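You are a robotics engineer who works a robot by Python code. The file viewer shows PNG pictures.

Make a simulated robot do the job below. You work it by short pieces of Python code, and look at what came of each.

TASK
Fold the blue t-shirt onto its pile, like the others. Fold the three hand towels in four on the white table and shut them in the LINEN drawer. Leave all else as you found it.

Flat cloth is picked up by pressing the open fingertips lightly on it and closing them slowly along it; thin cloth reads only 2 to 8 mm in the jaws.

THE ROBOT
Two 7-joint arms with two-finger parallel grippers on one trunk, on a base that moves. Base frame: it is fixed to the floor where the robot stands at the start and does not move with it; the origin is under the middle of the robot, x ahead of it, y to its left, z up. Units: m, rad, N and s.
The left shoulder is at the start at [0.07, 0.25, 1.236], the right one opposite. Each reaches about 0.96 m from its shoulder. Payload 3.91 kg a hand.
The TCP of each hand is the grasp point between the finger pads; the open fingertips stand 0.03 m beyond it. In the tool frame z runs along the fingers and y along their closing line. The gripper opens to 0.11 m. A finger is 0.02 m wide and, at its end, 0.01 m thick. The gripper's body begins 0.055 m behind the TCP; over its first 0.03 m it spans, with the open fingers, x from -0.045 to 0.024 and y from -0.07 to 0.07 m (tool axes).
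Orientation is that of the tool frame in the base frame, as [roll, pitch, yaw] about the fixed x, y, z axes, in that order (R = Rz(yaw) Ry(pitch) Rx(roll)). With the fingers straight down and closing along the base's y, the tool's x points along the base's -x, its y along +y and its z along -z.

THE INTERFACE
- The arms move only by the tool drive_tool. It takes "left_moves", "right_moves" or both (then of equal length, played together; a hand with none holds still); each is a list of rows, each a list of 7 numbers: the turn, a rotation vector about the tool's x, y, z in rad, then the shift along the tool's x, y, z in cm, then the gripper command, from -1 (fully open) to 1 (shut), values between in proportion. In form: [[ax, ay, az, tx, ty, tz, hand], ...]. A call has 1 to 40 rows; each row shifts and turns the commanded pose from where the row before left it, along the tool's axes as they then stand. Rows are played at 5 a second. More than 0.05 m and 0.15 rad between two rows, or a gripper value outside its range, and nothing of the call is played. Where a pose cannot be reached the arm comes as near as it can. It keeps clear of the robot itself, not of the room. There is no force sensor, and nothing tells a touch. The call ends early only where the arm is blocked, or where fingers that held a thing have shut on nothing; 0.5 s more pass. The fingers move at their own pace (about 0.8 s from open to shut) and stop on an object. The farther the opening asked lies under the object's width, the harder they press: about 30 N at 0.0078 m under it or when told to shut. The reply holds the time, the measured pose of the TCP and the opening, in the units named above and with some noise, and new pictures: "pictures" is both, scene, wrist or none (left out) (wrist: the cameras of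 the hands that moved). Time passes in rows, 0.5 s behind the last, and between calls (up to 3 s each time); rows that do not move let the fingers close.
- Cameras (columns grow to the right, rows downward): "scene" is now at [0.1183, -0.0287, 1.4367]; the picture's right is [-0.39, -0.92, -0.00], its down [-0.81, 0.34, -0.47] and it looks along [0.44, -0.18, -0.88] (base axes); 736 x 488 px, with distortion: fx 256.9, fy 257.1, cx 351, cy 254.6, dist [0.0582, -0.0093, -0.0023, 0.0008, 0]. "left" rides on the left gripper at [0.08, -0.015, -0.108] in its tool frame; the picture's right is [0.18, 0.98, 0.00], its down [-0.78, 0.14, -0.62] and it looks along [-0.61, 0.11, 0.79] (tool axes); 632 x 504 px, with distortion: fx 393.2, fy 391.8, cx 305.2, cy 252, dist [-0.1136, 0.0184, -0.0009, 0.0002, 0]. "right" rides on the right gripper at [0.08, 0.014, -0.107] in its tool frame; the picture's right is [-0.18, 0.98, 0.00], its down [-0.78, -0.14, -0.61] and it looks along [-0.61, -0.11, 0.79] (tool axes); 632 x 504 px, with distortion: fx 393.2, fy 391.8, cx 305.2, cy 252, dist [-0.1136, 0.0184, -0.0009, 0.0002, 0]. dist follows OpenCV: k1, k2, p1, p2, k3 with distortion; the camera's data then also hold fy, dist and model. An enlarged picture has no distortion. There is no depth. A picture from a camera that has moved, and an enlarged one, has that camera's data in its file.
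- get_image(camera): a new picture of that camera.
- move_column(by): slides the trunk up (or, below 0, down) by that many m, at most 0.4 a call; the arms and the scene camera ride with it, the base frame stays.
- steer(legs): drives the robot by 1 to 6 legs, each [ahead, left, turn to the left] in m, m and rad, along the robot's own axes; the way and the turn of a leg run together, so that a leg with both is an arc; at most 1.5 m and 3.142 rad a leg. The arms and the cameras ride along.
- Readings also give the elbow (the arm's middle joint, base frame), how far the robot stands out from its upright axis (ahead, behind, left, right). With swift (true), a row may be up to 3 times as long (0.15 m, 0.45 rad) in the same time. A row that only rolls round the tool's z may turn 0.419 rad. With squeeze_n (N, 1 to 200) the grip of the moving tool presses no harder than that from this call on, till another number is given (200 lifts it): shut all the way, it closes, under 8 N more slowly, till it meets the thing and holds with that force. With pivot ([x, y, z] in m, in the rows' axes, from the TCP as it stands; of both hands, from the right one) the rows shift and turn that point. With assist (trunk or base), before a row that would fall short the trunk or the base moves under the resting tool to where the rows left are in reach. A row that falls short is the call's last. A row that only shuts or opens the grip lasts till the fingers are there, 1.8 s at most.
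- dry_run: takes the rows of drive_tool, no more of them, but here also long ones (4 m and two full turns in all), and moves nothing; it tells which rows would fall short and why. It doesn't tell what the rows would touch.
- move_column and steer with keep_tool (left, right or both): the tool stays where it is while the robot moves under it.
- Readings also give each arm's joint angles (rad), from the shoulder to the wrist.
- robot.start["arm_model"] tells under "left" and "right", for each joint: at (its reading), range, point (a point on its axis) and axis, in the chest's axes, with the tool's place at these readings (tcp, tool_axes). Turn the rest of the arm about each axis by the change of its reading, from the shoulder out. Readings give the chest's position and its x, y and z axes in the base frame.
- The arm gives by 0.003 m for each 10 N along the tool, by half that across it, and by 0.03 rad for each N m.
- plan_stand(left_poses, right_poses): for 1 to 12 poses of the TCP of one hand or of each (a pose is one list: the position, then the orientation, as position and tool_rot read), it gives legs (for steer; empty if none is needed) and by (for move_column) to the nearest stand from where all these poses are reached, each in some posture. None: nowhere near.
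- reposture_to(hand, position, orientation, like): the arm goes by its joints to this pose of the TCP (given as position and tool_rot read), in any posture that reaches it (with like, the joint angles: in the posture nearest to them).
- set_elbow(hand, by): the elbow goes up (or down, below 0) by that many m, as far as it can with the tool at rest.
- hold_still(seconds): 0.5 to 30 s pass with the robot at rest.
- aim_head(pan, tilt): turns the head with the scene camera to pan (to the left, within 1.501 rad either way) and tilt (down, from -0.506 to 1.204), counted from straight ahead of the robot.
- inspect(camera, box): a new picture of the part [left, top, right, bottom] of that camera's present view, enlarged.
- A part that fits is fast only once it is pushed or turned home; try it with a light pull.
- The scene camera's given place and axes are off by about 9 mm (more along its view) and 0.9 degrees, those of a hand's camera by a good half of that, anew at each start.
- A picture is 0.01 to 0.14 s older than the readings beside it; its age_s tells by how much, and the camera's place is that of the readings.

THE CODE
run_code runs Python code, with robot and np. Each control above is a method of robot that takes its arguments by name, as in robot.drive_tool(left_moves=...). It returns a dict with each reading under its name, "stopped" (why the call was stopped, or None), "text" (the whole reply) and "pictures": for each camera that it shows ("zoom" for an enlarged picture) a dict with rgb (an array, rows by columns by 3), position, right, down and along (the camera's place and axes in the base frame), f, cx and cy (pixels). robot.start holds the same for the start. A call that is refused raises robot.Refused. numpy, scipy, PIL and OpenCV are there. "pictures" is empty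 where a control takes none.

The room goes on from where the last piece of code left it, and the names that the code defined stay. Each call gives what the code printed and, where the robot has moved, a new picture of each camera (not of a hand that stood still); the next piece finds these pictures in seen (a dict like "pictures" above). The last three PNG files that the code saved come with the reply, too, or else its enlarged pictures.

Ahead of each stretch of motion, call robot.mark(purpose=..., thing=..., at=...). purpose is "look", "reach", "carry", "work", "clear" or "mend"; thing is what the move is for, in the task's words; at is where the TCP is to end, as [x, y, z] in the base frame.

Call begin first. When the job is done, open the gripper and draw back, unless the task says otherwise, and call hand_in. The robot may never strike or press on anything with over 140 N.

Request:
begin()

```text
The code runs in /workdir/runs/start0.
time_s: 0.0
left_position: [0.3494, 0.0211, 0.7647]
left_tool_rot: [3.137, 0.003, -3.138]
left_finger_gap: 0.1099
left_joint angles: [0.559, 0.386, -1.333, 1.983, 0.634, -1.719, 1.408]
left_elbow: [0.274, 0.382, 0.9179]
right_position: [0.3008, -0.2932, 0.7801]
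right_tool_rot: [3.136, -0.007, -3.136]
right_finger_gap: 0.1099
right_joint angles: [-0.199, 0.883, -0.461, 2.295, 0.639, -1.6, 0.805]
right_elbow: [0.036, -0.5531, 0.9769]
trunk travel left (down, up): [-0.671, 0.269]
robot x, y, heading: [0.0015, -0.0003, 0.001]
stands out: [0.39, 0.29, 0.45, 0.64]
chest position: [0.0027, -0.0012, 1.2356]
chest axes: [[1.0, 0.0, -0.0021], [0.0, 1.0, 0.001], [0.0021, -0.001, 1.0]]
head pan, tilt: [-0.396, 1.077]
at 0 s; pictures: scene, right, left
```

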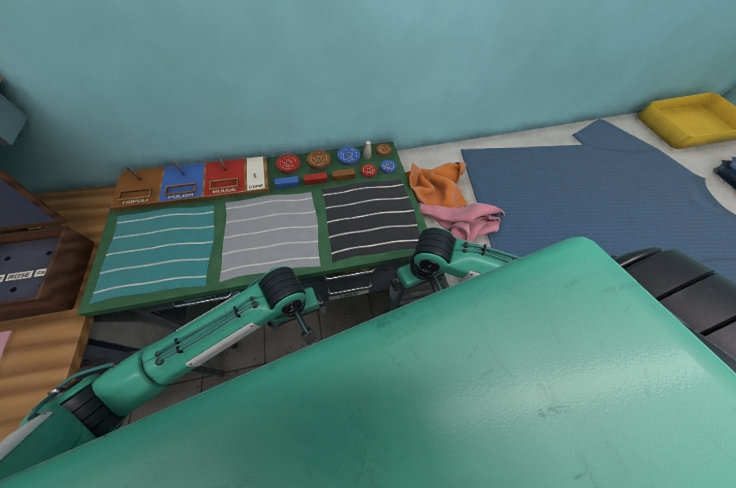

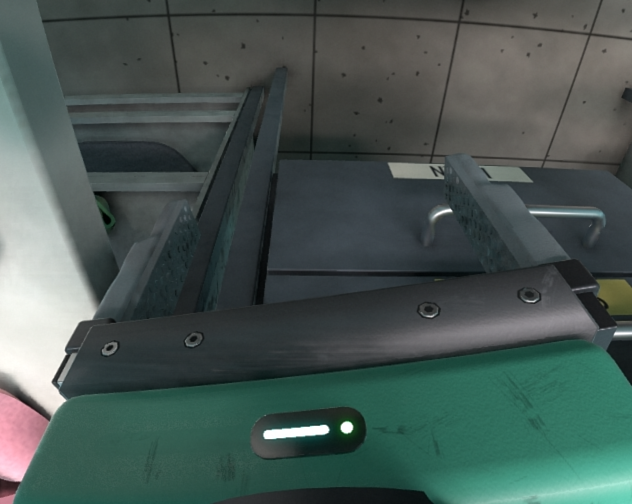

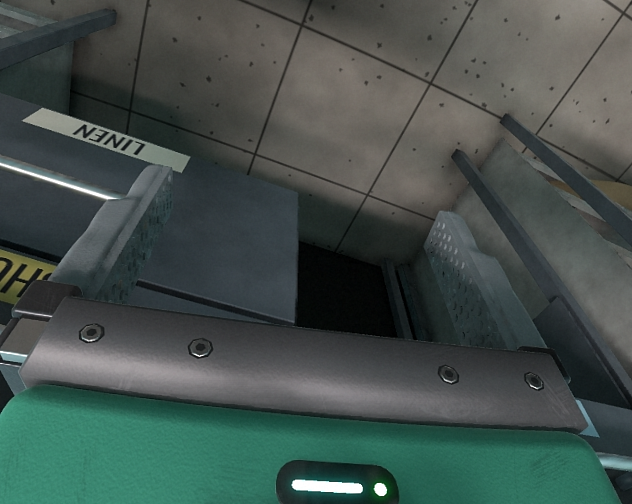

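```python
import json
print({k:(v if k!='pictures' else list(v.keys())) for k,v in robot.start.items() if k not in ('text',)})
from PIL import Image
import cv2
s=robot.start['pictures']['scene']
print({k:v for k,v in s.items() if k!='rgb'})
for i,b in enumerate([[60,120,430,340],[380,70,736,300],[0,150,200,420]]):
    r=robot.inspect(camera='scene',box=b)
    z=r['pictures']['zoom']
    print(z['rgb'].shape)
    Image.fromarray(z['rgb']).save(f'z{i}.png')
```

```text
{'stopped': None, 'time_s': 0.0, 'left_position': [0.3494, 0.0211, 0.7647], 'left_tool_rot': [3.137, 0.003, -3.138], 'left_finger_gap': 0.1099, 'left_joint angles': [0.559, 0.386, -1.333, 1.983, 0.634, -1.719, 1.408], 'left_elbow': [0.274, 0.382, 0.9179], 'right_position': [0.3008, -0.2932, 0.7801], 'right_tool_rot': [3.136, -0.007, -3.136], 'right_finger_gap': 0.1099, 'right_joint angles': [-0.199, 0.883, -0.461, 2.295, 0.639, -1.6, 0.805], 'right_elbow': [0.036, -0.5531, 0.9769], 'trunk travel left (down, up)': [-0.671, 0.269], 'robot x, y, heading': [0.0015, -0.0003, 0.001], 'stands out': [0.39, 0.29, 0.45, 0.64], 'chest position': [0.0027, -0.0012, 1.2356], 'chest axes': [[1.0, 0.0, -0.0021], [0.0, 1.0, 0.001], [0.0021, -0.001, 1.0]], 'head pan, tilt': [-0.396, 1.077], 'pictures': ['scene', 'right', 'left'], 'arm_model': {'left': {'at': [0.55851, 0.38554, -1.33378, 1.98339, 0.63286, -1.71897, 1.40778], 'range': [[-1.15192, 2.96706], [-0.40143, 2.56563], [-2.56563, 2.56563], [0.03491, 2.51327], [-2.86234, 2.86234], [-2.00713, 2.00713], [-3.00197, 3.00197]], 'point': [[0.0674, 0.1756, 0.0003], [0.0674, 0.2512, 0.0002], [0.1265, 0.2962, -0.094], [0.2723, 0.3833, -0.3175], [0.3037, 0.2674, -0.3161], [0.3447, 0.0219, -0.2792], [0.3451, 0.0221, -0.3342]], 'axis': [[0.0, -1.0, 0.001], [0.847, 0.0005, 0.5316],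 [-0.4926, -0.3753, 0.7852], [-0.7764, -0.2181, -0.5913], [-0.1627, 0.9758, -0.1463], [-0.9862, -0.1656, -0.0078], [-0.0075, -0.0026, 1.0]], 'slides': [False, False, False, False, False, False, False], 'tcp': [0.3461, 0.0224, -0.4692], 'tool_axes': [[-1.0, -0.0033, -0.0075], [-0.0033, 1.0, 0.0026], [0.0075, 0.0026, -1.0]]}, 'right': {'at': [-0.19809, 0.88244, -0.46077, 2.29598, 0.63949, -1.60047, 0.80372], 'range': [[-1.15192, 2.96706], [-0.40143, 2.56563], [-2.56563, 2.56563], [0.03491, 2.51327], [-2.86234, 2.86234], [-2.00713, 2.00713], [-3.00197, 3.00197]], 'point': [[0.0674, -0.1732, 0.0006], [0.0674, -0.2488, 0.0007], [0.0526, -0.3416, -0.074], [0.0341, -0.5523, -0.2585], [0.1247, -0.4745, -0.271], [0.2982, -0.2924, -0.2635], [0.298, -0.2922, -0.3185]], 'axis': [[0.0, -1.0, 0.001], [-0.9808, 0.0002, 0.1948], [-0.1237, -0.7729, -0.6223], [0.5708, -0.5684, 0.5925], [0.6895, 0.7236, 0.0299], [0.7241, -0.6897, -0.005], [-0.0035, 0.0037, -1.0]], 'slides': [False, False, False, False, False, False, False], 'tcp': [0.2975, -0.2917, -0.4535], 'tool_axes': [[-1.0, -0.0059, 0.0034], [-0.0059, 1.0, 0.0037], [-0.0035, 0.0037, -1.0]]}}}
{'position': array([ 0.1183, -0.0287,  1.4367]), 'right': array([-3.854e-01, -9.227e-01, -1.000e-04]), 'down': array([-0.8133,  0.3398, -0.4723]), 'along': array([ 0.4359, -0.182 , -0.8814]), 'f': 256.9, 'cx': 351.0, 'cy': 254.6, 'fy': 257.1, 'dist': array([ 0.0582, -0.0093, -0.0023,  0.0008,  0.    ]), 'model': 'radial', 'age_s': 0.054}
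(486, 736, 3)
(486, 736, 3)
(486, 736, 3)
at 0 s; pictures: z0.png, z1.png, z2.png
```

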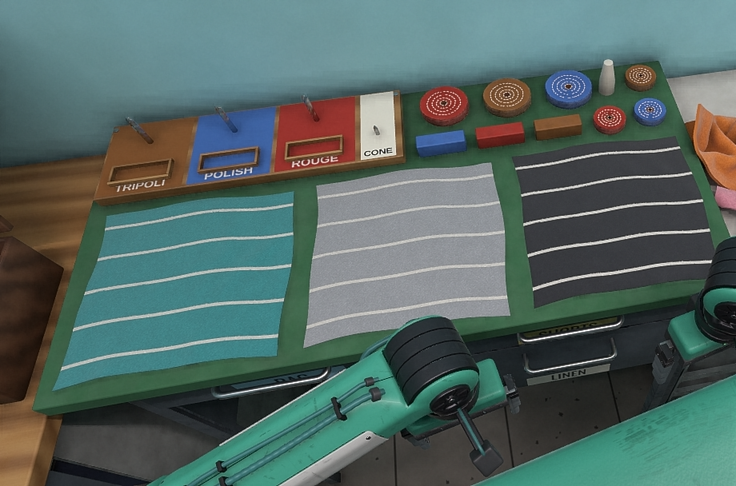

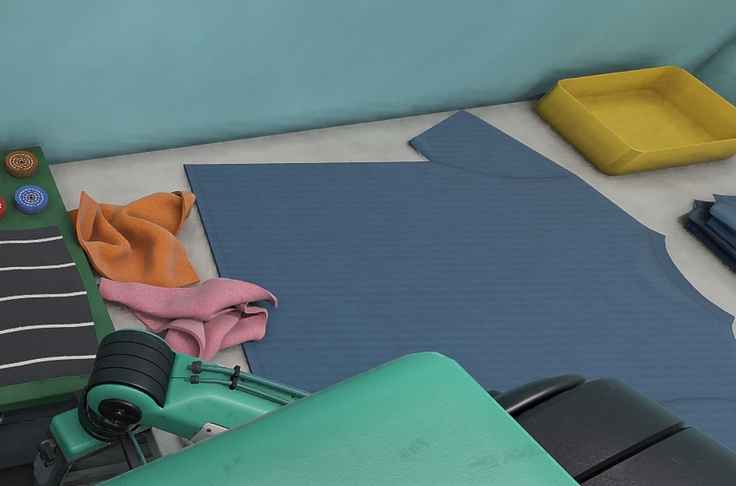

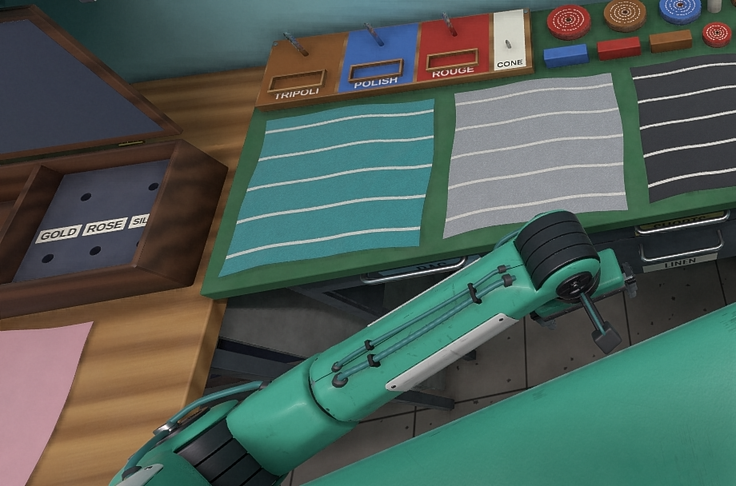

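```python
robot.mark(purpose='look',thing='white table and blue t-shirt',at=[0.30,-0.29,0.78])
r=robot.aim_head(pan=-1.15,tilt=0.75)
print(r['text'])
s1=r['pictures']['scene']
Image.fromarray(s1['rgb']).save('s1.png')
print({k:v for k,v in s1.items() if k!='rgb'})
```

```text
time_s: 1.5
left_position: [0.3493, 0.0207, 0.765]
left_tool_rot: [3.137, 0.001, -3.138]
left_finger_gap: 0.1099
left_joint angles: [0.559, 0.384, -1.333, 1.983, 0.634, -1.721, 1.408]
left_elbow: [0.274, 0.382, 0.9179]
right_position: [0.3007, -0.2936, 0.7801]
right_tool_rot: [3.135, -0.009, -3.137]
right_finger_gap: 0.1099
right_joint angles: [-0.199, 0.883, -0.459, 2.295, 0.642, -1.6, 0.803]
right_elbow: [0.036, -0.5541, 0.9769]
trunk travel left (down, up): [-0.671, 0.269]
robot x, y, heading: [0.0015, -0.0003, 0.001]
stands out: [0.39, 0.29, 0.45, 0.64]
chest position: [0.0027, -0.0012, 1.2356]
chest axes: [[1.0, 0.0, -0.0021], [0.0, 1.0, 0.001], [0.0021, -0.001, 1.0]]
head pan, tilt: [-1.148, 0.749]
{'position': array([ 0.0909, -0.0856,  1.4636]), 'right': array([-0.9122, -0.4097,  0.0015]), 'down': array([-0.2806,  0.6221, -0.7309]), 'along': array([ 0.2985, -0.6672, -0.6825]), 'f': 256.9, 'cx': 351.0, 'cy': 254.6, 'fy': 257.1, 'dist': array([ 0.0582, -0.0093, -0.0023,  0.0008,  0.    ]), 'model': 'radial', 'age_s': 0.053}
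at 2 s; pictures: scene, s1.png
```

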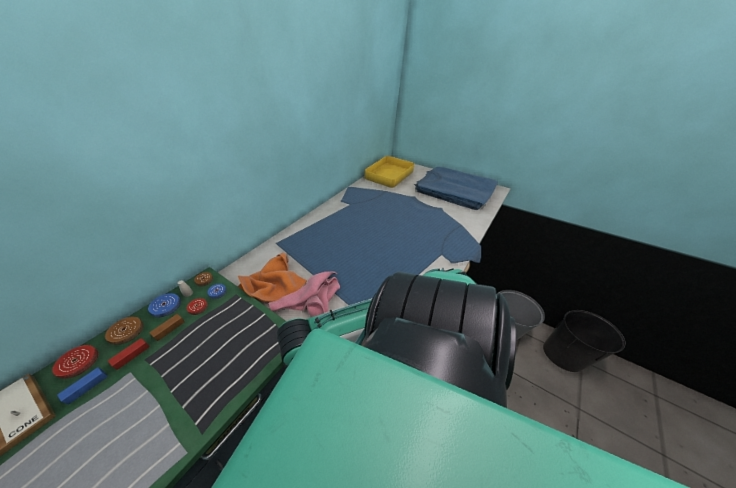

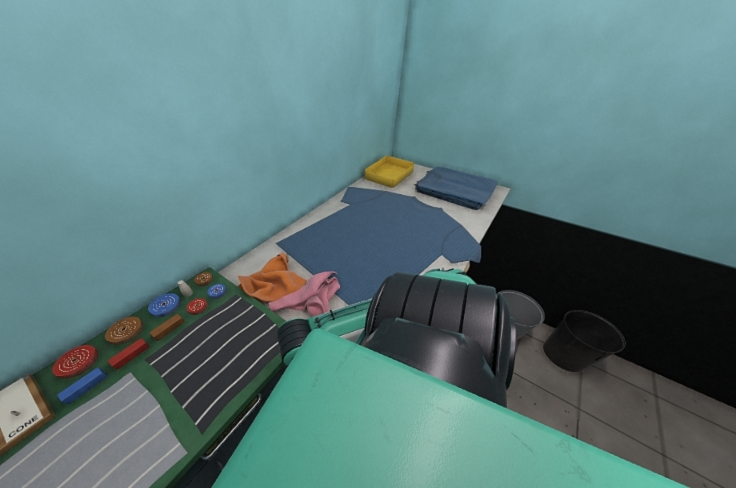

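```python
zs=[]
for i,b in enumerate([[400,140,530,230],[220,230,360,330],[260,140,520,320]]):
    r=robot.inspect(camera='scene',box=b)
    z=r['pictures']['zoom']; zs.append(z)
    Image.fromarray(z['rgb']).save(f'z{i}.png')
    print({k:v for k,v in z.items() if k!='rgb'})
```

```text
{'position': array([ 0.0909, -0.0856,  1.4636]), 'right': array([-0.9122, -0.4097,  0.0015]), 'down': array([-0.2806,  0.6221, -0.7309]), 'along': array([ 0.2985, -0.6672, -0.6825]), 'f': 1403.6, 'cx': -240.0, 'cy': 615.4, 'age_s': 0.053}
{'position': array([ 0.0909, -0.0856,  1.4636]), 'right': array([-0.9122, -0.4097,  0.0015]), 'down': array([-0.2806,  0.6221, -0.7309]), 'along': array([ 0.2985, -0.6672, -0.6825]), 'f': 1254.6, 'cx': 661.7, 'cy': 119.7, 'age_s': 0.053}
{'position': array([ 0.0909, -0.0856,  1.4636]), 'right': array([-0.9122, -0.4097,  0.0015]), 'down': array([-0.2806,  0.6221, -0.7309]), 'along': array([ 0.2985, -0.6672, -0.6825]), 'f': 702.5, 'cx': 266.0, 'cy': 308.1, 'age_s': 0.053}
at 2 s; pictures: z0.png, z1.png, z2.png
```

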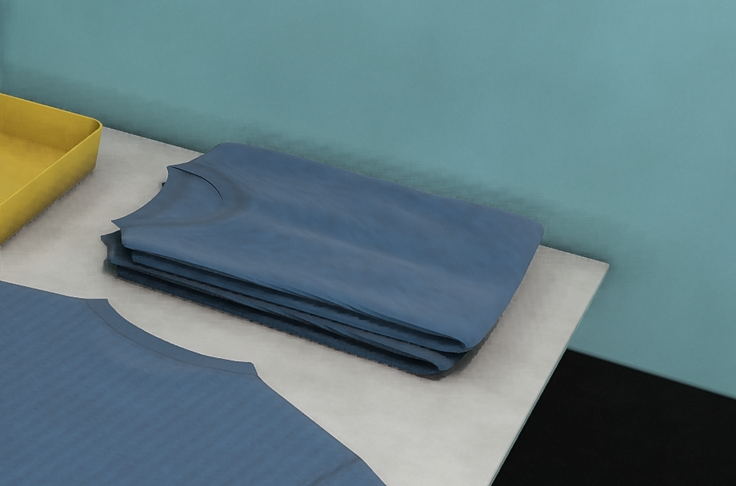

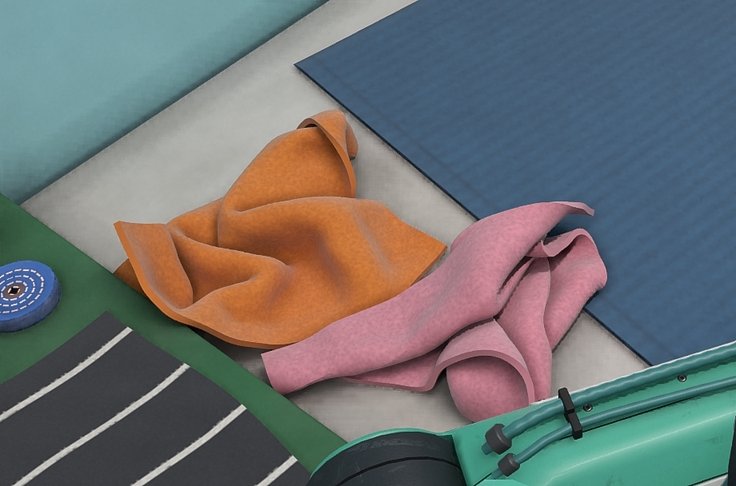

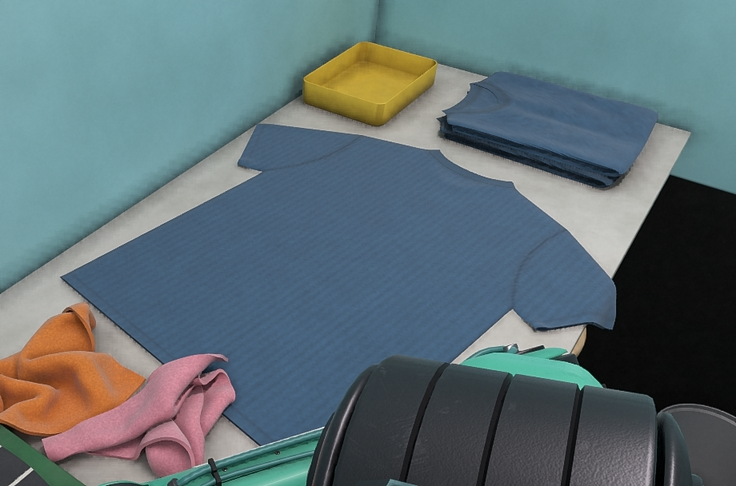

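```python
robot.mark(purpose='look',thing='hand towels',at=[0.35,0.02,0.765])
r=robot.aim_head(pan=0.9,tilt=0.7)
s2=r['pictures']['scene']
print({k:v for k,v in s2.items() if k!='rgb'})
```

```text
{'position': array([0.1119, 0.0729, 1.4683]), 'right': array([ 0.7841, -0.6206, -0.0022]), 'down': array([-0.4017, -0.5047, -0.7641]), 'along': array([ 0.4731,  0.6001, -0.6451]), 'f': 256.9, 'cx': 351.0, 'cy': 254.6, 'fy': 257.1, 'dist': array([ 0.0582, -0.0093, -0.0023,  0.0008,  0.    ]), 'model': 'radial', 'age_s': 0.054}
at 4 s; pictures: scene
```

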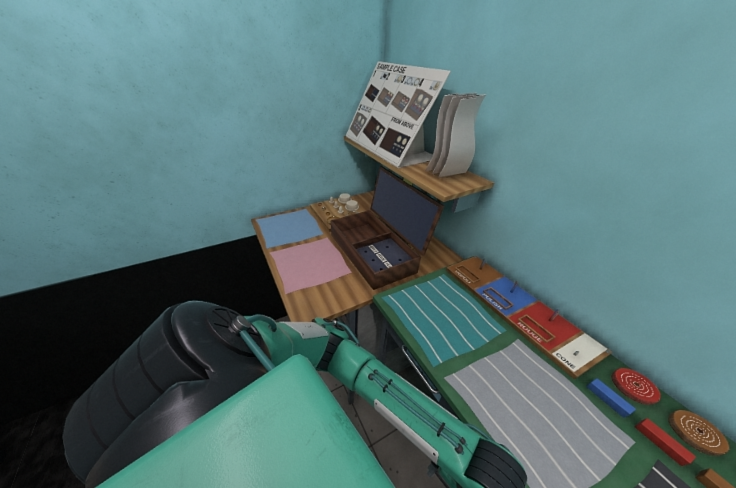

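```python
zs2=[]
for i,b in enumerate([[240,170,440,330],[370,250,660,488],[330,50,500,200]]):
    r=robot.inspect(camera='scene',box=b)
    z=r['pictures']['zoom']; zs2.append(z)
    Image.fromarray(z['rgb']).save(f'z{i}.png')
    print({k:v for k,v in z.items() if k!='rgb'})
```

```text
{'position': array([0.1119, 0.0729, 1.4683]), 'right': array([ 0.7841, -0.6206, -0.0022]), 'down': array([-0.4017, -0.5047, -0.7641]), 'along': array([ 0.4731,  0.6001, -0.6451]), 'f': 786.4, 'cx': 401.0, 'cy': 256.5, 'age_s': 0.054}
{'position': array([0.1119, 0.0729, 1.4683]), 'right': array([ 0.7841, -0.6206, -0.0022]), 'down': array([-0.4017, -0.5047, -0.7641]), 'along': array([ 0.4731,  0.6001, -0.6451]), 'f': 542.8, 'cx': 41.3, 'cy': 9.6, 'age_s': 0.054}
{'position': array([0.1119, 0.0729, 1.4683]), 'right': array([ 0.7841, -0.6206, -0.0022]), 'down': array([-0.4017, -0.5047, -0.7641]), 'along': array([ 0.4731,  0.6001, -0.6451]), 'f': 867.8, 'cx': 157.0, 'cy': 666.1, 'age_s': 0.054}
at 4 s; pictures: z0.png, z1.png, z2.png
```

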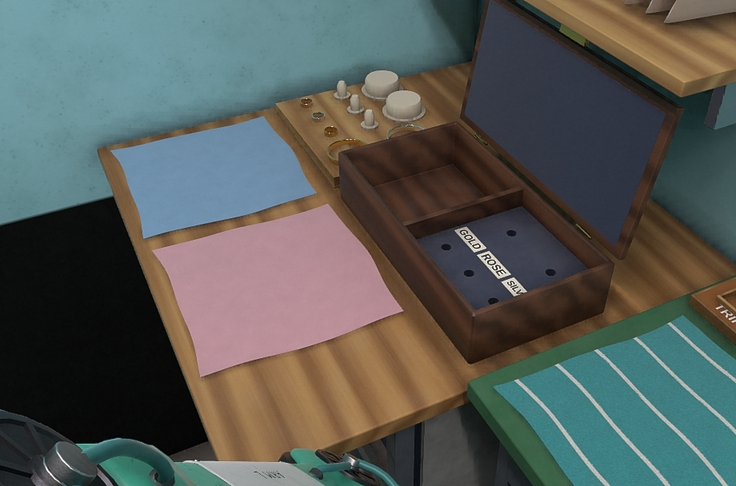

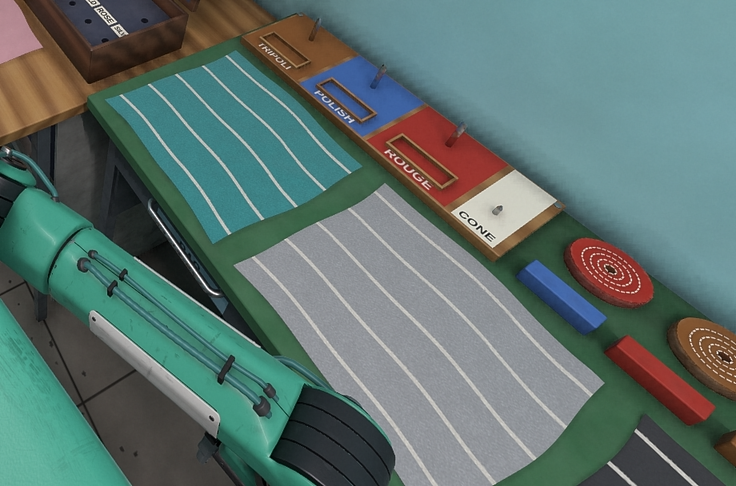

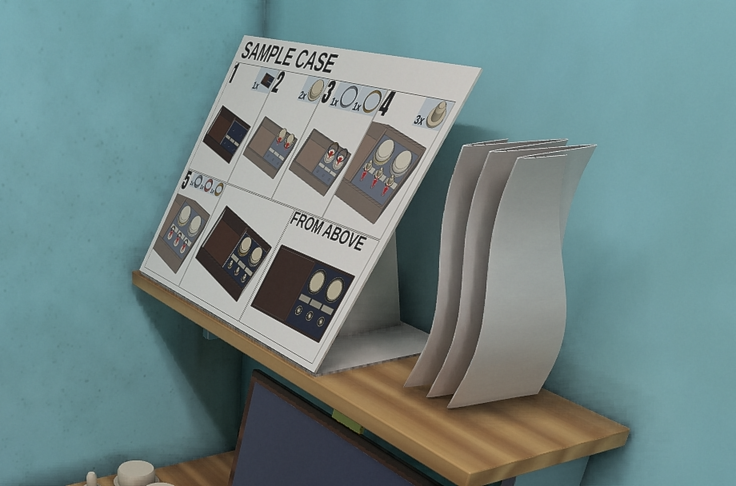

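```python
from scipy.spatial.transform import Rotation as Rot
def Kd(p):
    K=np.array([[p['f'],0,p['cx']],[0,p.get('fy',p['f']),p['cy']],[0,0,1.]])
    d=np.array(p['dist']) if 'dist' in p and p['dist'] is not None else np.zeros(5)
    return K,d
def Rm(p):
    R=np.array([p['right'],p['down'],p['along']],float).T
    U,_,Vt=np.linalg.svd(R); return U@Vt
def ray(p,u,v):
    K,d=Kd(p)
    x=cv2.undistortPointsIter(np.array([[[u,v]]],float),K,d,None,None,(cv2.TERM_CRITERIA_COUNT|cv2.TERM_CRITERIA_EPS,100,1e-9))[0,0]
    r=Rm(p)@np.array([x[0],x[1],1]); return np.array(p['position'],float),r/np.linalg.norm(r)
def onz(p,u,v,z):
    o,r=ray(p,u,v); return o+r*(z-o[2])/r[2]
def onx(p,u,v,x):
    o,r=ray(p,u,v); return o+r*(x-o[0])/r[0]
def proj(p,P):
    K,d=Kd(p); P=np.atleast_2d(np.array(P,float))
    C=(P-np.array(p['position']))@Rm(p)
    x=C[:,0]/C[:,2]; y=C[:,1]/C[:,2]; r2=x*x+y*y
    k=1+d[0]*r2+d[1]*r2*r2+d[4]*r2**3
    xd=x*k+2*d[2]*x*y+d[3]*(r2+2*x*x); yd=y*k+d[2]*(r2+2*y*y)+2*d[3]*x*y
    uv=np.stack([K[0,0]*xd+K[0,2],K[1,1]*yd+K[1,2]],1)
    uv[(C[:,2]<0.01)|(r2>4.5)]=-1e4
    return uv
def tri(obs):
    A=np.zeros((3,3));b=np.zeros(3);rs=[]
    for p,u,v in obs:
        o,r=ray(p,u,v); M=np.eye(3)-np.outer(r,r); A+=M;b+=M@o; rs.append((o,M))
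    X=np.linalg.solve(A,b)
    return X,[float(np.linalg.norm(M@(X-o))) for o,M in rs]
def ortho(p,z,xr,yr,res=0.002,grid=0.1,name=None):
    # image: up = +x, left = +y
    xs=np.arange(xr[1],xr[0],-res); ys=np.arange(yr[1],yr[0],-res)
    X,Y=np.meshgrid(xs,ys,indexing='ij')
    uv=proj(p,np.stack([X.ravel(),Y.ravel(),np.full(X.size,z)],1)).astype(np.float32)
    im=cv2.remap(np.ascontiguousarray(p['rgb']),uv[:,0].reshape(X.shape),uv[:,1].reshape(X.shape),cv2.INTER_CUBIC)
    if grid:
        ov=im.copy()
        for x in np.arange(np.ceil(xr[0]/grid)*grid,xr[1],grid):
            i=int(round((xr[1]-x)/res)); cv2.line(ov,(0,i),(im.shape[1],i),(255,255,0),1)
        for y in np.arange(np.ceil(yr[0]/grid)*grid,yr[1],grid):
            j=int(round((yr[1]-y)/res)); cv2.line(ov,(j,0),(j,im.shape[0]),(255,255,0),1)
        im=cv2.addWeighted(im,0.7,ov,0.3,0)
        for x in np.arange(np.ceil(xr[0]/grid)*grid,xr[1],grid):
            i=int(round((xr[1]-x)/res)); cv2.putText(im,f'{x:.2f}',(2,i-2),0,0.38,(255,255,0),1)
        for y in np.arange(np.ceil(yr[0]/grid)*grid,yr[1],grid):
            j=int(round((yr[1]-y)/res)); cv2.putText(im,f'{y:.2f}',(j+2,10),0,0.38,(255,255,0),1)
    if name: Image.fromarray(im).save(name)
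    return im
s0=robot.start['pictures']['scene']
print('shirt hem far corner',tri([(s0,461,149),(zs[1],294,65)]))
print('sleeve far',tri([(s0,600.5,119),(zs[2],256,125)]))
print('green corner', tri([(s0,80,313),(zs2[1],87,97)]))
print('teal corner', tri([(s0,214,205),(zs2[1],363,167)]))
print('grey corner', tri([(s0,312,192),(zs2[1],604,382)]))
# wrist cams
for k in ('left','right'): print({a:b for a,b in robot.start['pictures'][k].items() if a!='rgb'})
```

```text
shirt hem far corner (array([ 0.60540409, -0.59829905,  0.88005087]), [0.002755794605736542, 0.0027557946057362344])
sleeve far (array([ 0.50655137, -0.98047081,  0.92602535]), [0.0037077588586075334, 0.0037077588586072728])
green corner (array([0.46703716, 0.41887057, 0.8992213 ]), [0.0032109107283517352, 0.003210910728351641])
teal corner (array([0.6353996 , 0.12723099, 0.91723403]), [0.0015140472161078676, 0.001514047216107685])
grey corner (array([ 0.60198028, -0.1160904 ,  0.89981586]), [0.00011979037372224292, 0.00011979037372236712])
{'position': array([0.2692, 0.0061, 0.8723]), 'right': array([-0.1805,  0.9836,  0.0034]), 'down': array([0.773 , 0.1398, 0.6188]), 'along': array([ 0.6082,  0.1144, -0.7855]), 'f': 393.2, 'cx': 305.2, 'cy': 252.0, 'fy': 391.8, 'dist': array([-0.1136,  0.0184, -0.0009,  0.0002,  0.    ]), 'model': 'radial', 'age_s': 0.035}
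{'position': array([ 0.2202, -0.2793,  0.8893]), 'right': array([0.1732, 0.9848, 0.0039]), 'down': array([ 0.7808, -0.1398,  0.609 ]), 'along': array([ 0.6003, -0.1024, -0.7931]), 'f': 393.2, 'cx': 305.2, 'cy': 252.0, 'fy': 391.8, 'dist': array([-0.1136,  0.0184, -0.0009,  0.0002,  0.    ]), 'model': 'radial', 'age_s': 0.055}
at 4 s; pictures: none, as the robot has not moved
```

```python
a=ortho(s0,0.89,(0.1,0.95),(-0.75,0.6),res=0.0015,name='o0.png')
b=ortho(s1,0.86,(-0.1,0.95),(-1.75,-0.2),res=0.0015,name='o1.png')
c=ortho(zs[2],0.86,(-0.1,0.95),(-1.75,-0.2),res=0.0015,name='o2.png')
```

```text
at 4 s; pictures: o0.png, o1.png, o2.png
```

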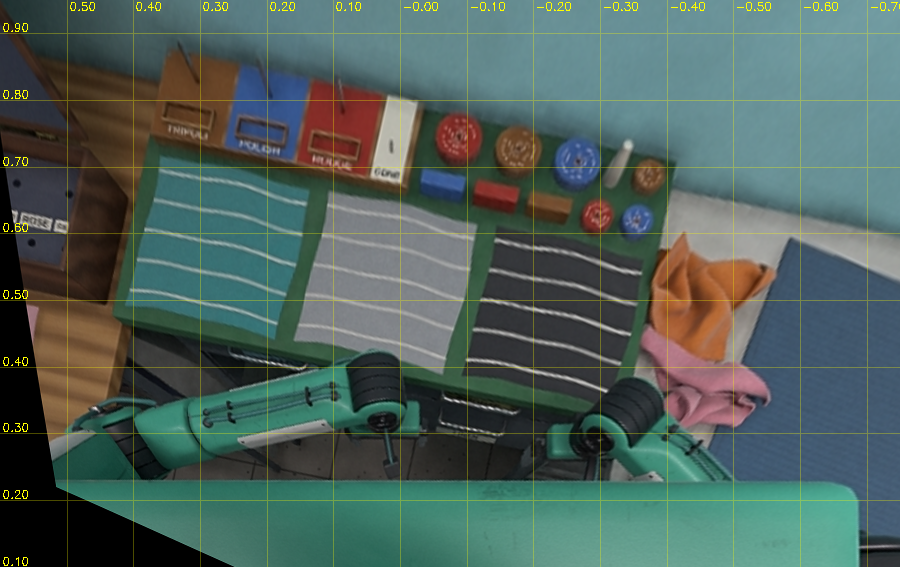

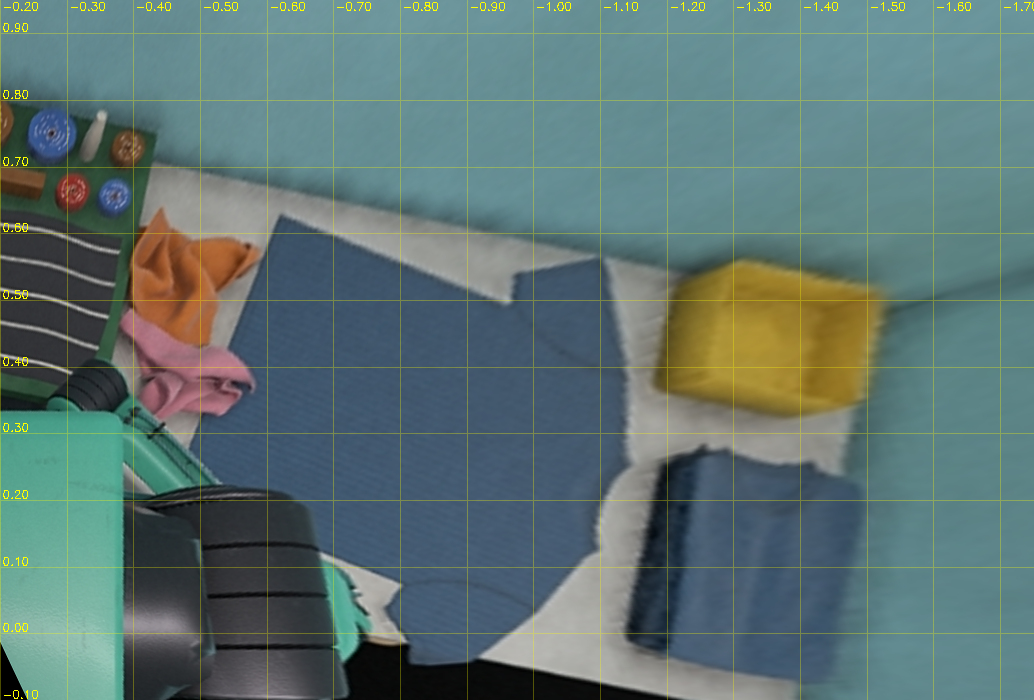

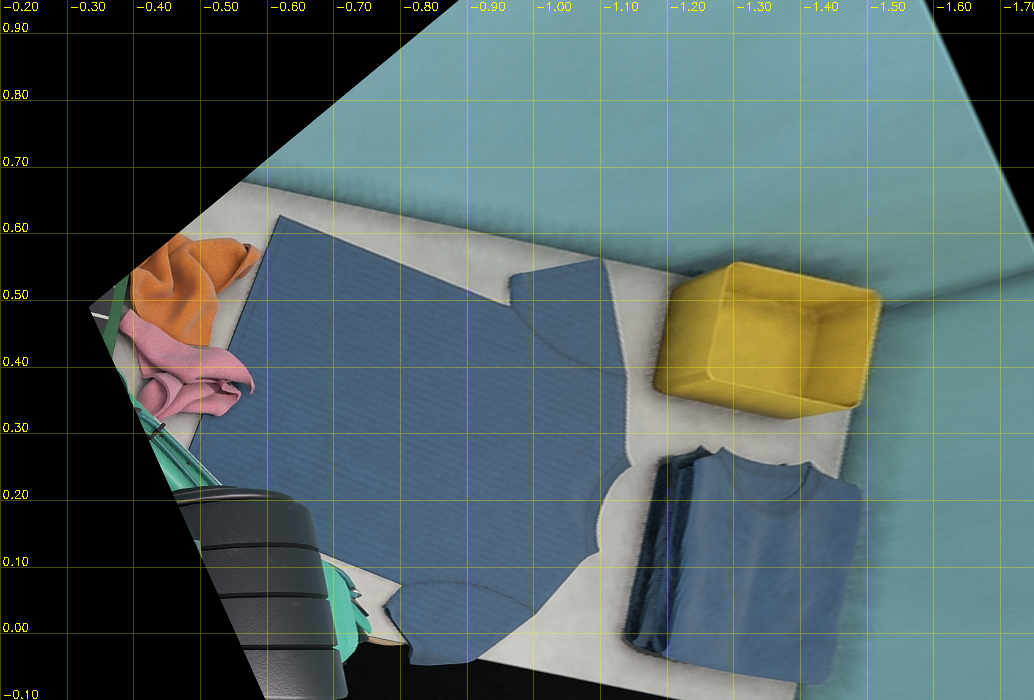

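```python
for n,(u,v) in dict(bin1=(566,358),bin2=(515,330),wallA=(548,325),wallB=(735,410)).items(): print(n,onz(s1,u,v,0))
print('left wall', onz(s2,60,420,0))
f=ortho(s1,0.0,(-1.6,0.9),(-2.2,0.3),res=0.003,grid=0.2,name='o0.png')
r=robot.dry_run(right_moves=[[0,0,0,0,0,-20,-1]])
print(r['text'])
```

```text
bin1 [-0.73403646 -1.23036151  0.        ]
bin2 [-0.48358179 -1.30636753  0.        ]
wallA [-0.66633263 -1.43094307  0.        ]
wallB [-1.40656424 -1.26774508  0.        ]
left wall [-0.6946116   1.33880489  0.        ]
right hand would fall short: row 1 (row 1: joint 4 at its end (1 is at the shoulder); short by 0.081 m and 0.0 rad; the last pose is in reach with the trunk moved by 0.1 m; with assist the robot looks for a place from which the rows are in reach)
at 4 s; pictures: scene, o0.png
```

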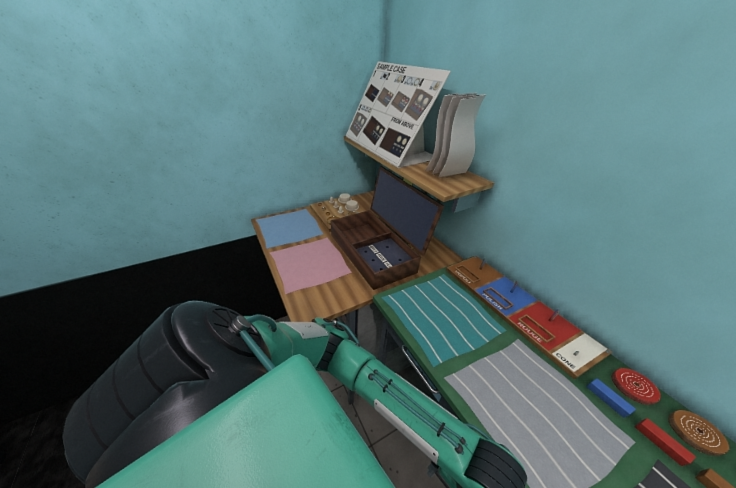

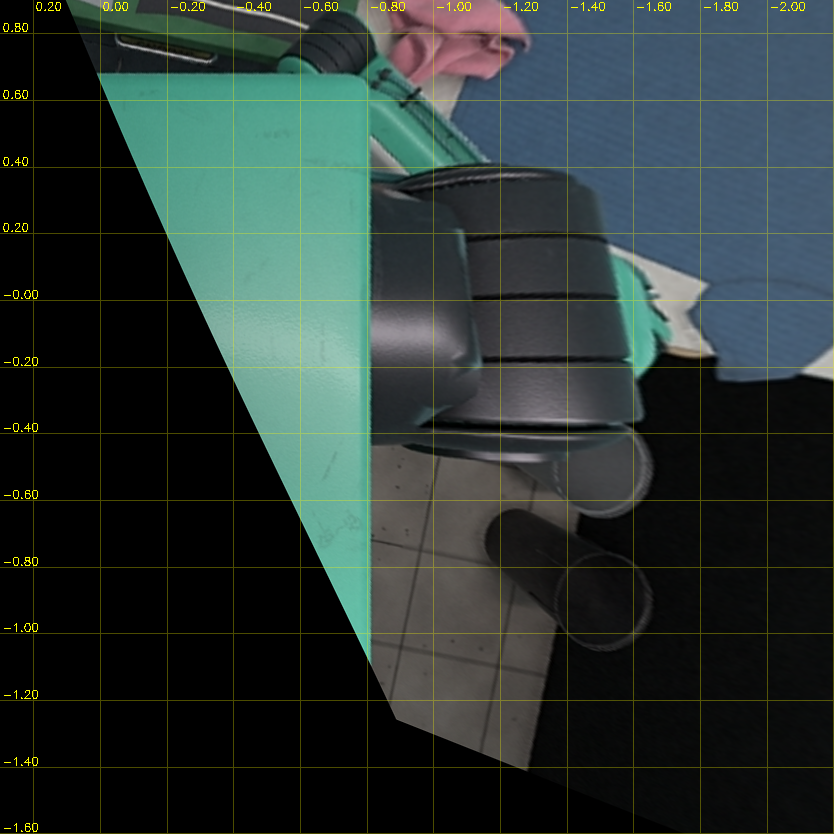

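```python
robot.mark(purpose='reach',thing='blue t-shirt',at=[-0.05,-0.27,0.78])
r=robot.aim_head(pan=-0.45,tilt=0.7)
s3=r['pictures']['scene']
r=robot.steer(legs=[[-0.22,0.045,0],[-0.16,0.02,-0.2]])
print(r['text'])
s4=r['pictures']['scene']
Image.fromarray(s3['rgb']).save('s3.png')
```

```text
time_s: 8.9
left_position: [-0.0268, 0.03, 0.7647]
left_tool_rot: [3.136, 0.003, 2.943]
left_finger_gap: 0.1099
left_joint angles: [0.559, 0.386, -1.333, 1.984, 0.634, -1.721, 1.408]
left_elbow: [-0.0271, 0.3991, 0.9178]
right_position: [-0.1374, -0.2686, 0.7807]
right_tool_rot: [3.135, -0.007, 2.946]
right_finger_gap: 0.1099
right_joint angles: [-0.199, 0.883, -0.459, 2.297, 0.642, -1.599, 0.803]
right_elbow: [-0.448, -0.47, 0.9773]
trunk travel left (down, up): [-0.671, 0.269]
robot x, y, heading: [-0.3733, 0.081, -0.198]
stands out: [0.39, 0.29, 0.45, 0.64]
chest position: [-0.371, 0.0776, 1.2356]
chest axes: [[0.9796, -0.2009, -0.0013], [0.2009, 0.9796, 0.0008], [0.0011, -0.0011, 1.0]]
head pan, tilt: [-0.452, 0.7]
at 9 s; pictures: scene, right, left, s3.png
```

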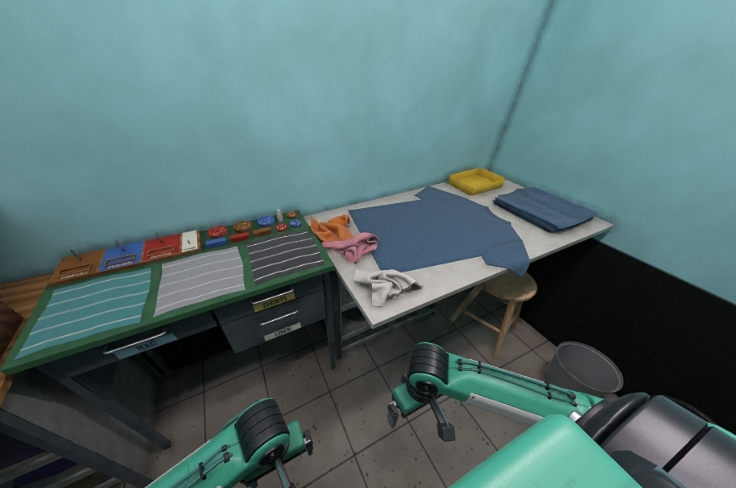

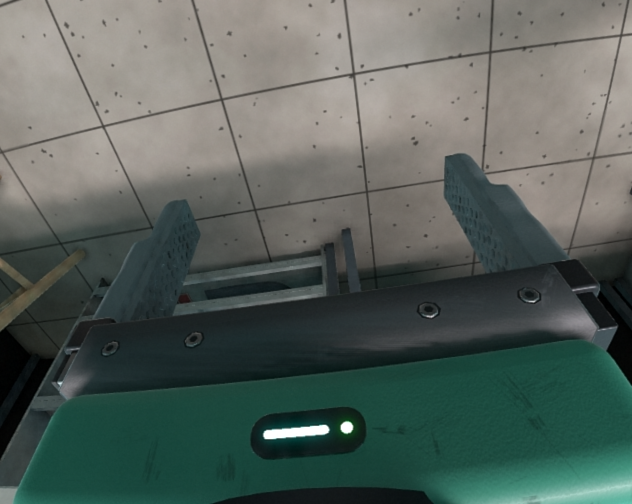

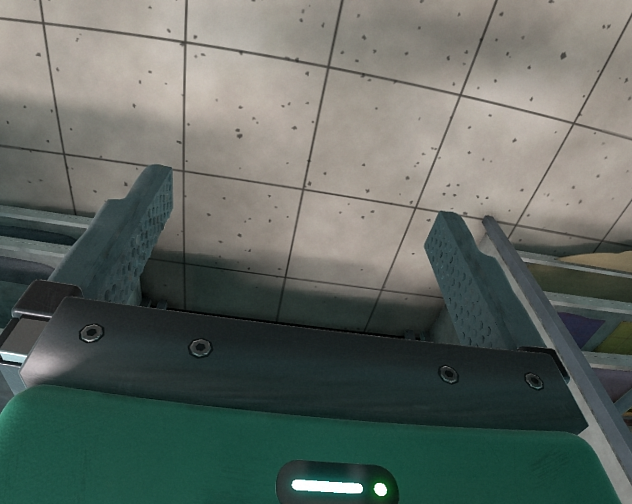

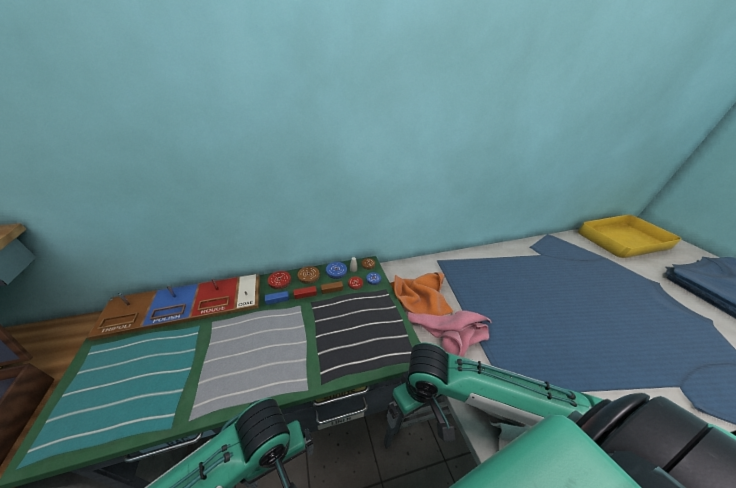

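```python
zs4=[]
for i,b in enumerate([[295,205,445,315],[90,270,340,380],[140,225,340,325]]):
    r=robot.inspect(camera='scene',box=b)
    z=r['pictures']['zoom']; zs4.append(z)
    Image.fromarray(z['rgb']).save(f'z{i}.png')
```

```text
at 9 s; pictures: z0.png, z1.png, z2.png
```

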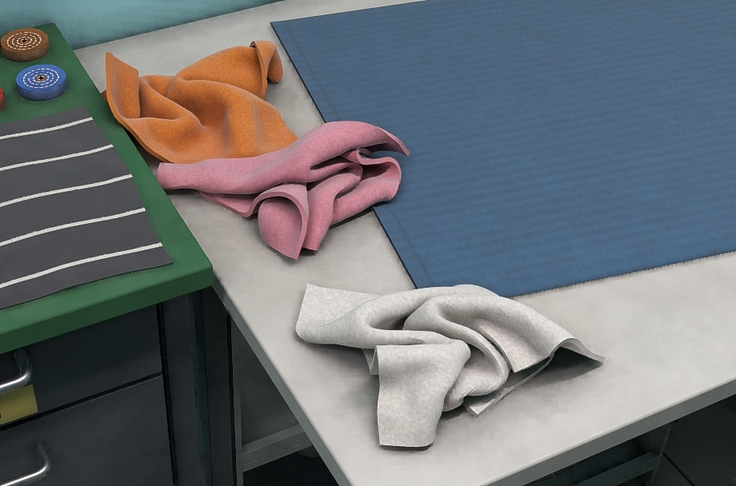

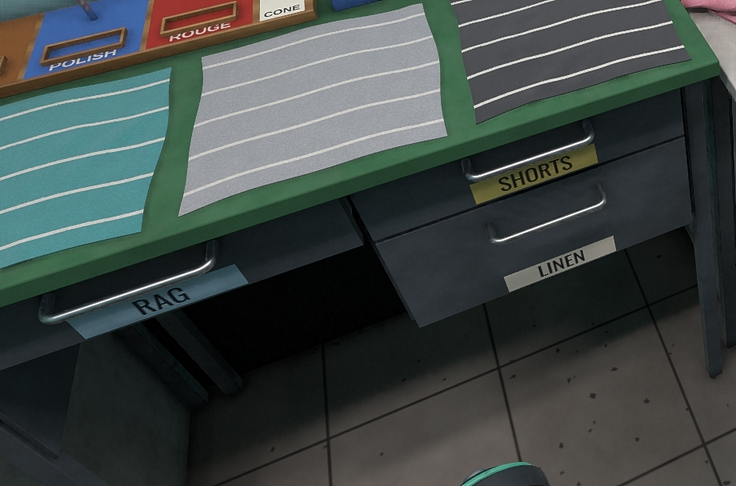

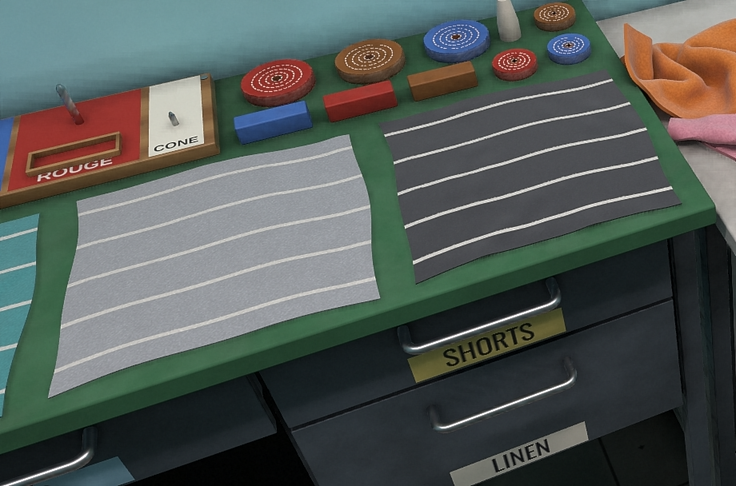

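```python
zs4b=[]
for i,b in enumerate([[345,255,430,315],[305,210,390,268],[245,228,330,288]]):
    r=robot.inspect(camera='scene',box=b)
    z=r['pictures']['zoom']; zs4b.append(z)
    Image.fromarray(z['rgb']).save(f'z{i}.png')
print('hem far',tri([(s0,461,149),(zs[1],294,65),(zs4[0],270,22),(s3,438,260)]))
print('dark towel front right',tri([(s3,411,357),(zs4[2],682,204)]))
print('dark towel back left',tri([(s3,313,307),(zs4[2],379,123),(s0,323,189)]))
print('grey front left',tri([(s3,190,419),(zs4[2],48,398),(s0,218,283),(zs2[1],234,266)]))
print('table far right front corner',tri([(s4,613,225),(zs[0],609,264)]))
print('sleeve far',tri([(s0,600.5,119),(zs[2],256,125),(s4,430,186)]))
```

```text
hem far (array([ 0.67079439, -0.67178689,  0.80199736]), [0.0036200624318912774, 0.007545160925818417, 0.004142767679584906, 0.00410733015539908])
dark towel front right (array([ 0.38818938, -0.34970344,  0.8032359 ]), [0.005223820957345822, 0.005223820957345849])
dark towel back left (array([ 0.62221552, -0.15018726,  0.86429991]), [0.005830324198896003, 0.004695688315870768, 0.008368430889773671])
grey front left (array([0.45853863, 0.1704254 , 0.85128087]), [0.0046771473369047354, 0.0066386292124743385, 0.005469493201428065, 0.010903005655405685])
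table far right front corner (array([-0.16018741, -1.55471166,  0.77868696]), [0.0007703552189596167, 0.0007703552189589776])
sleeve far (array([ 0.61962859, -1.24405186,  0.77734671]), [0.00811071239618924, 0.01150657030692921, 0.0034583732389394353])
at 9 s; pictures: z0.png, z1.png, z2.png
```

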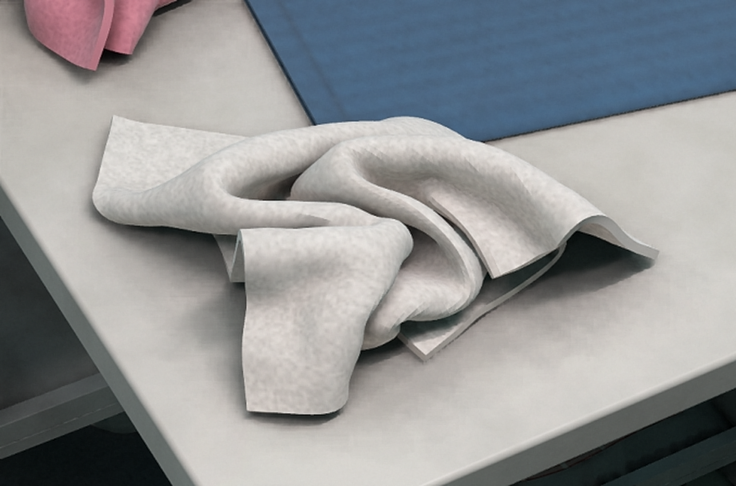

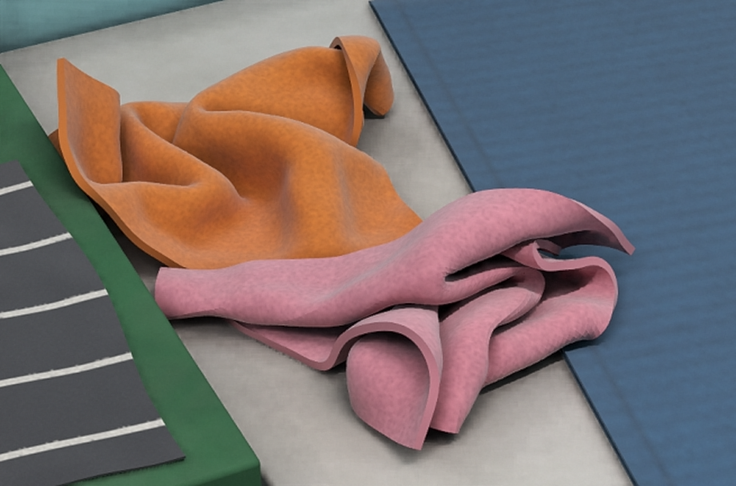

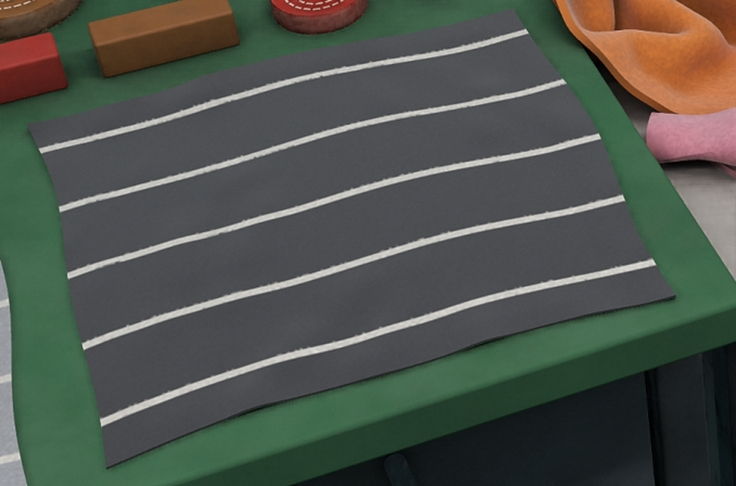

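```python
r=robot.inspect(camera='scene',box=[290,155,630,345]); z4=r['pictures']['zoom']
Image.fromarray(z4['rgb']).save('z0.png')
TH=-0.2
def Rz(a): return np.array([[np.cos(a),-np.sin(a),0],[np.sin(a),np.cos(a),0],[0,0,1.]])
def toR(P): return np.array(P,float)@Rz(TH)      # base -> room
def toB(P): return np.array(P,float)@Rz(TH).T
def roompic(p):
    q=dict(p)
    for k in ('position','right','down','along'): q[k]=toR(p[k])
    return q
a=ortho(roompic(z4),0.78,(0.0,1.0),(-1.7,-0.1),res=0.0013,name='o0.png')
a=ortho(roompic(s4),0.0,(-0.6,1.0),(-1.7,0.7),res=0.0025,name='o1.png',grid=0.2)
print(toR([-0.3733,0.081,0]))
```

```text
[-0.38195107  0.00522213  0.        ]
at 9 s; pictures: z0.png, o0.png, o1.png
```

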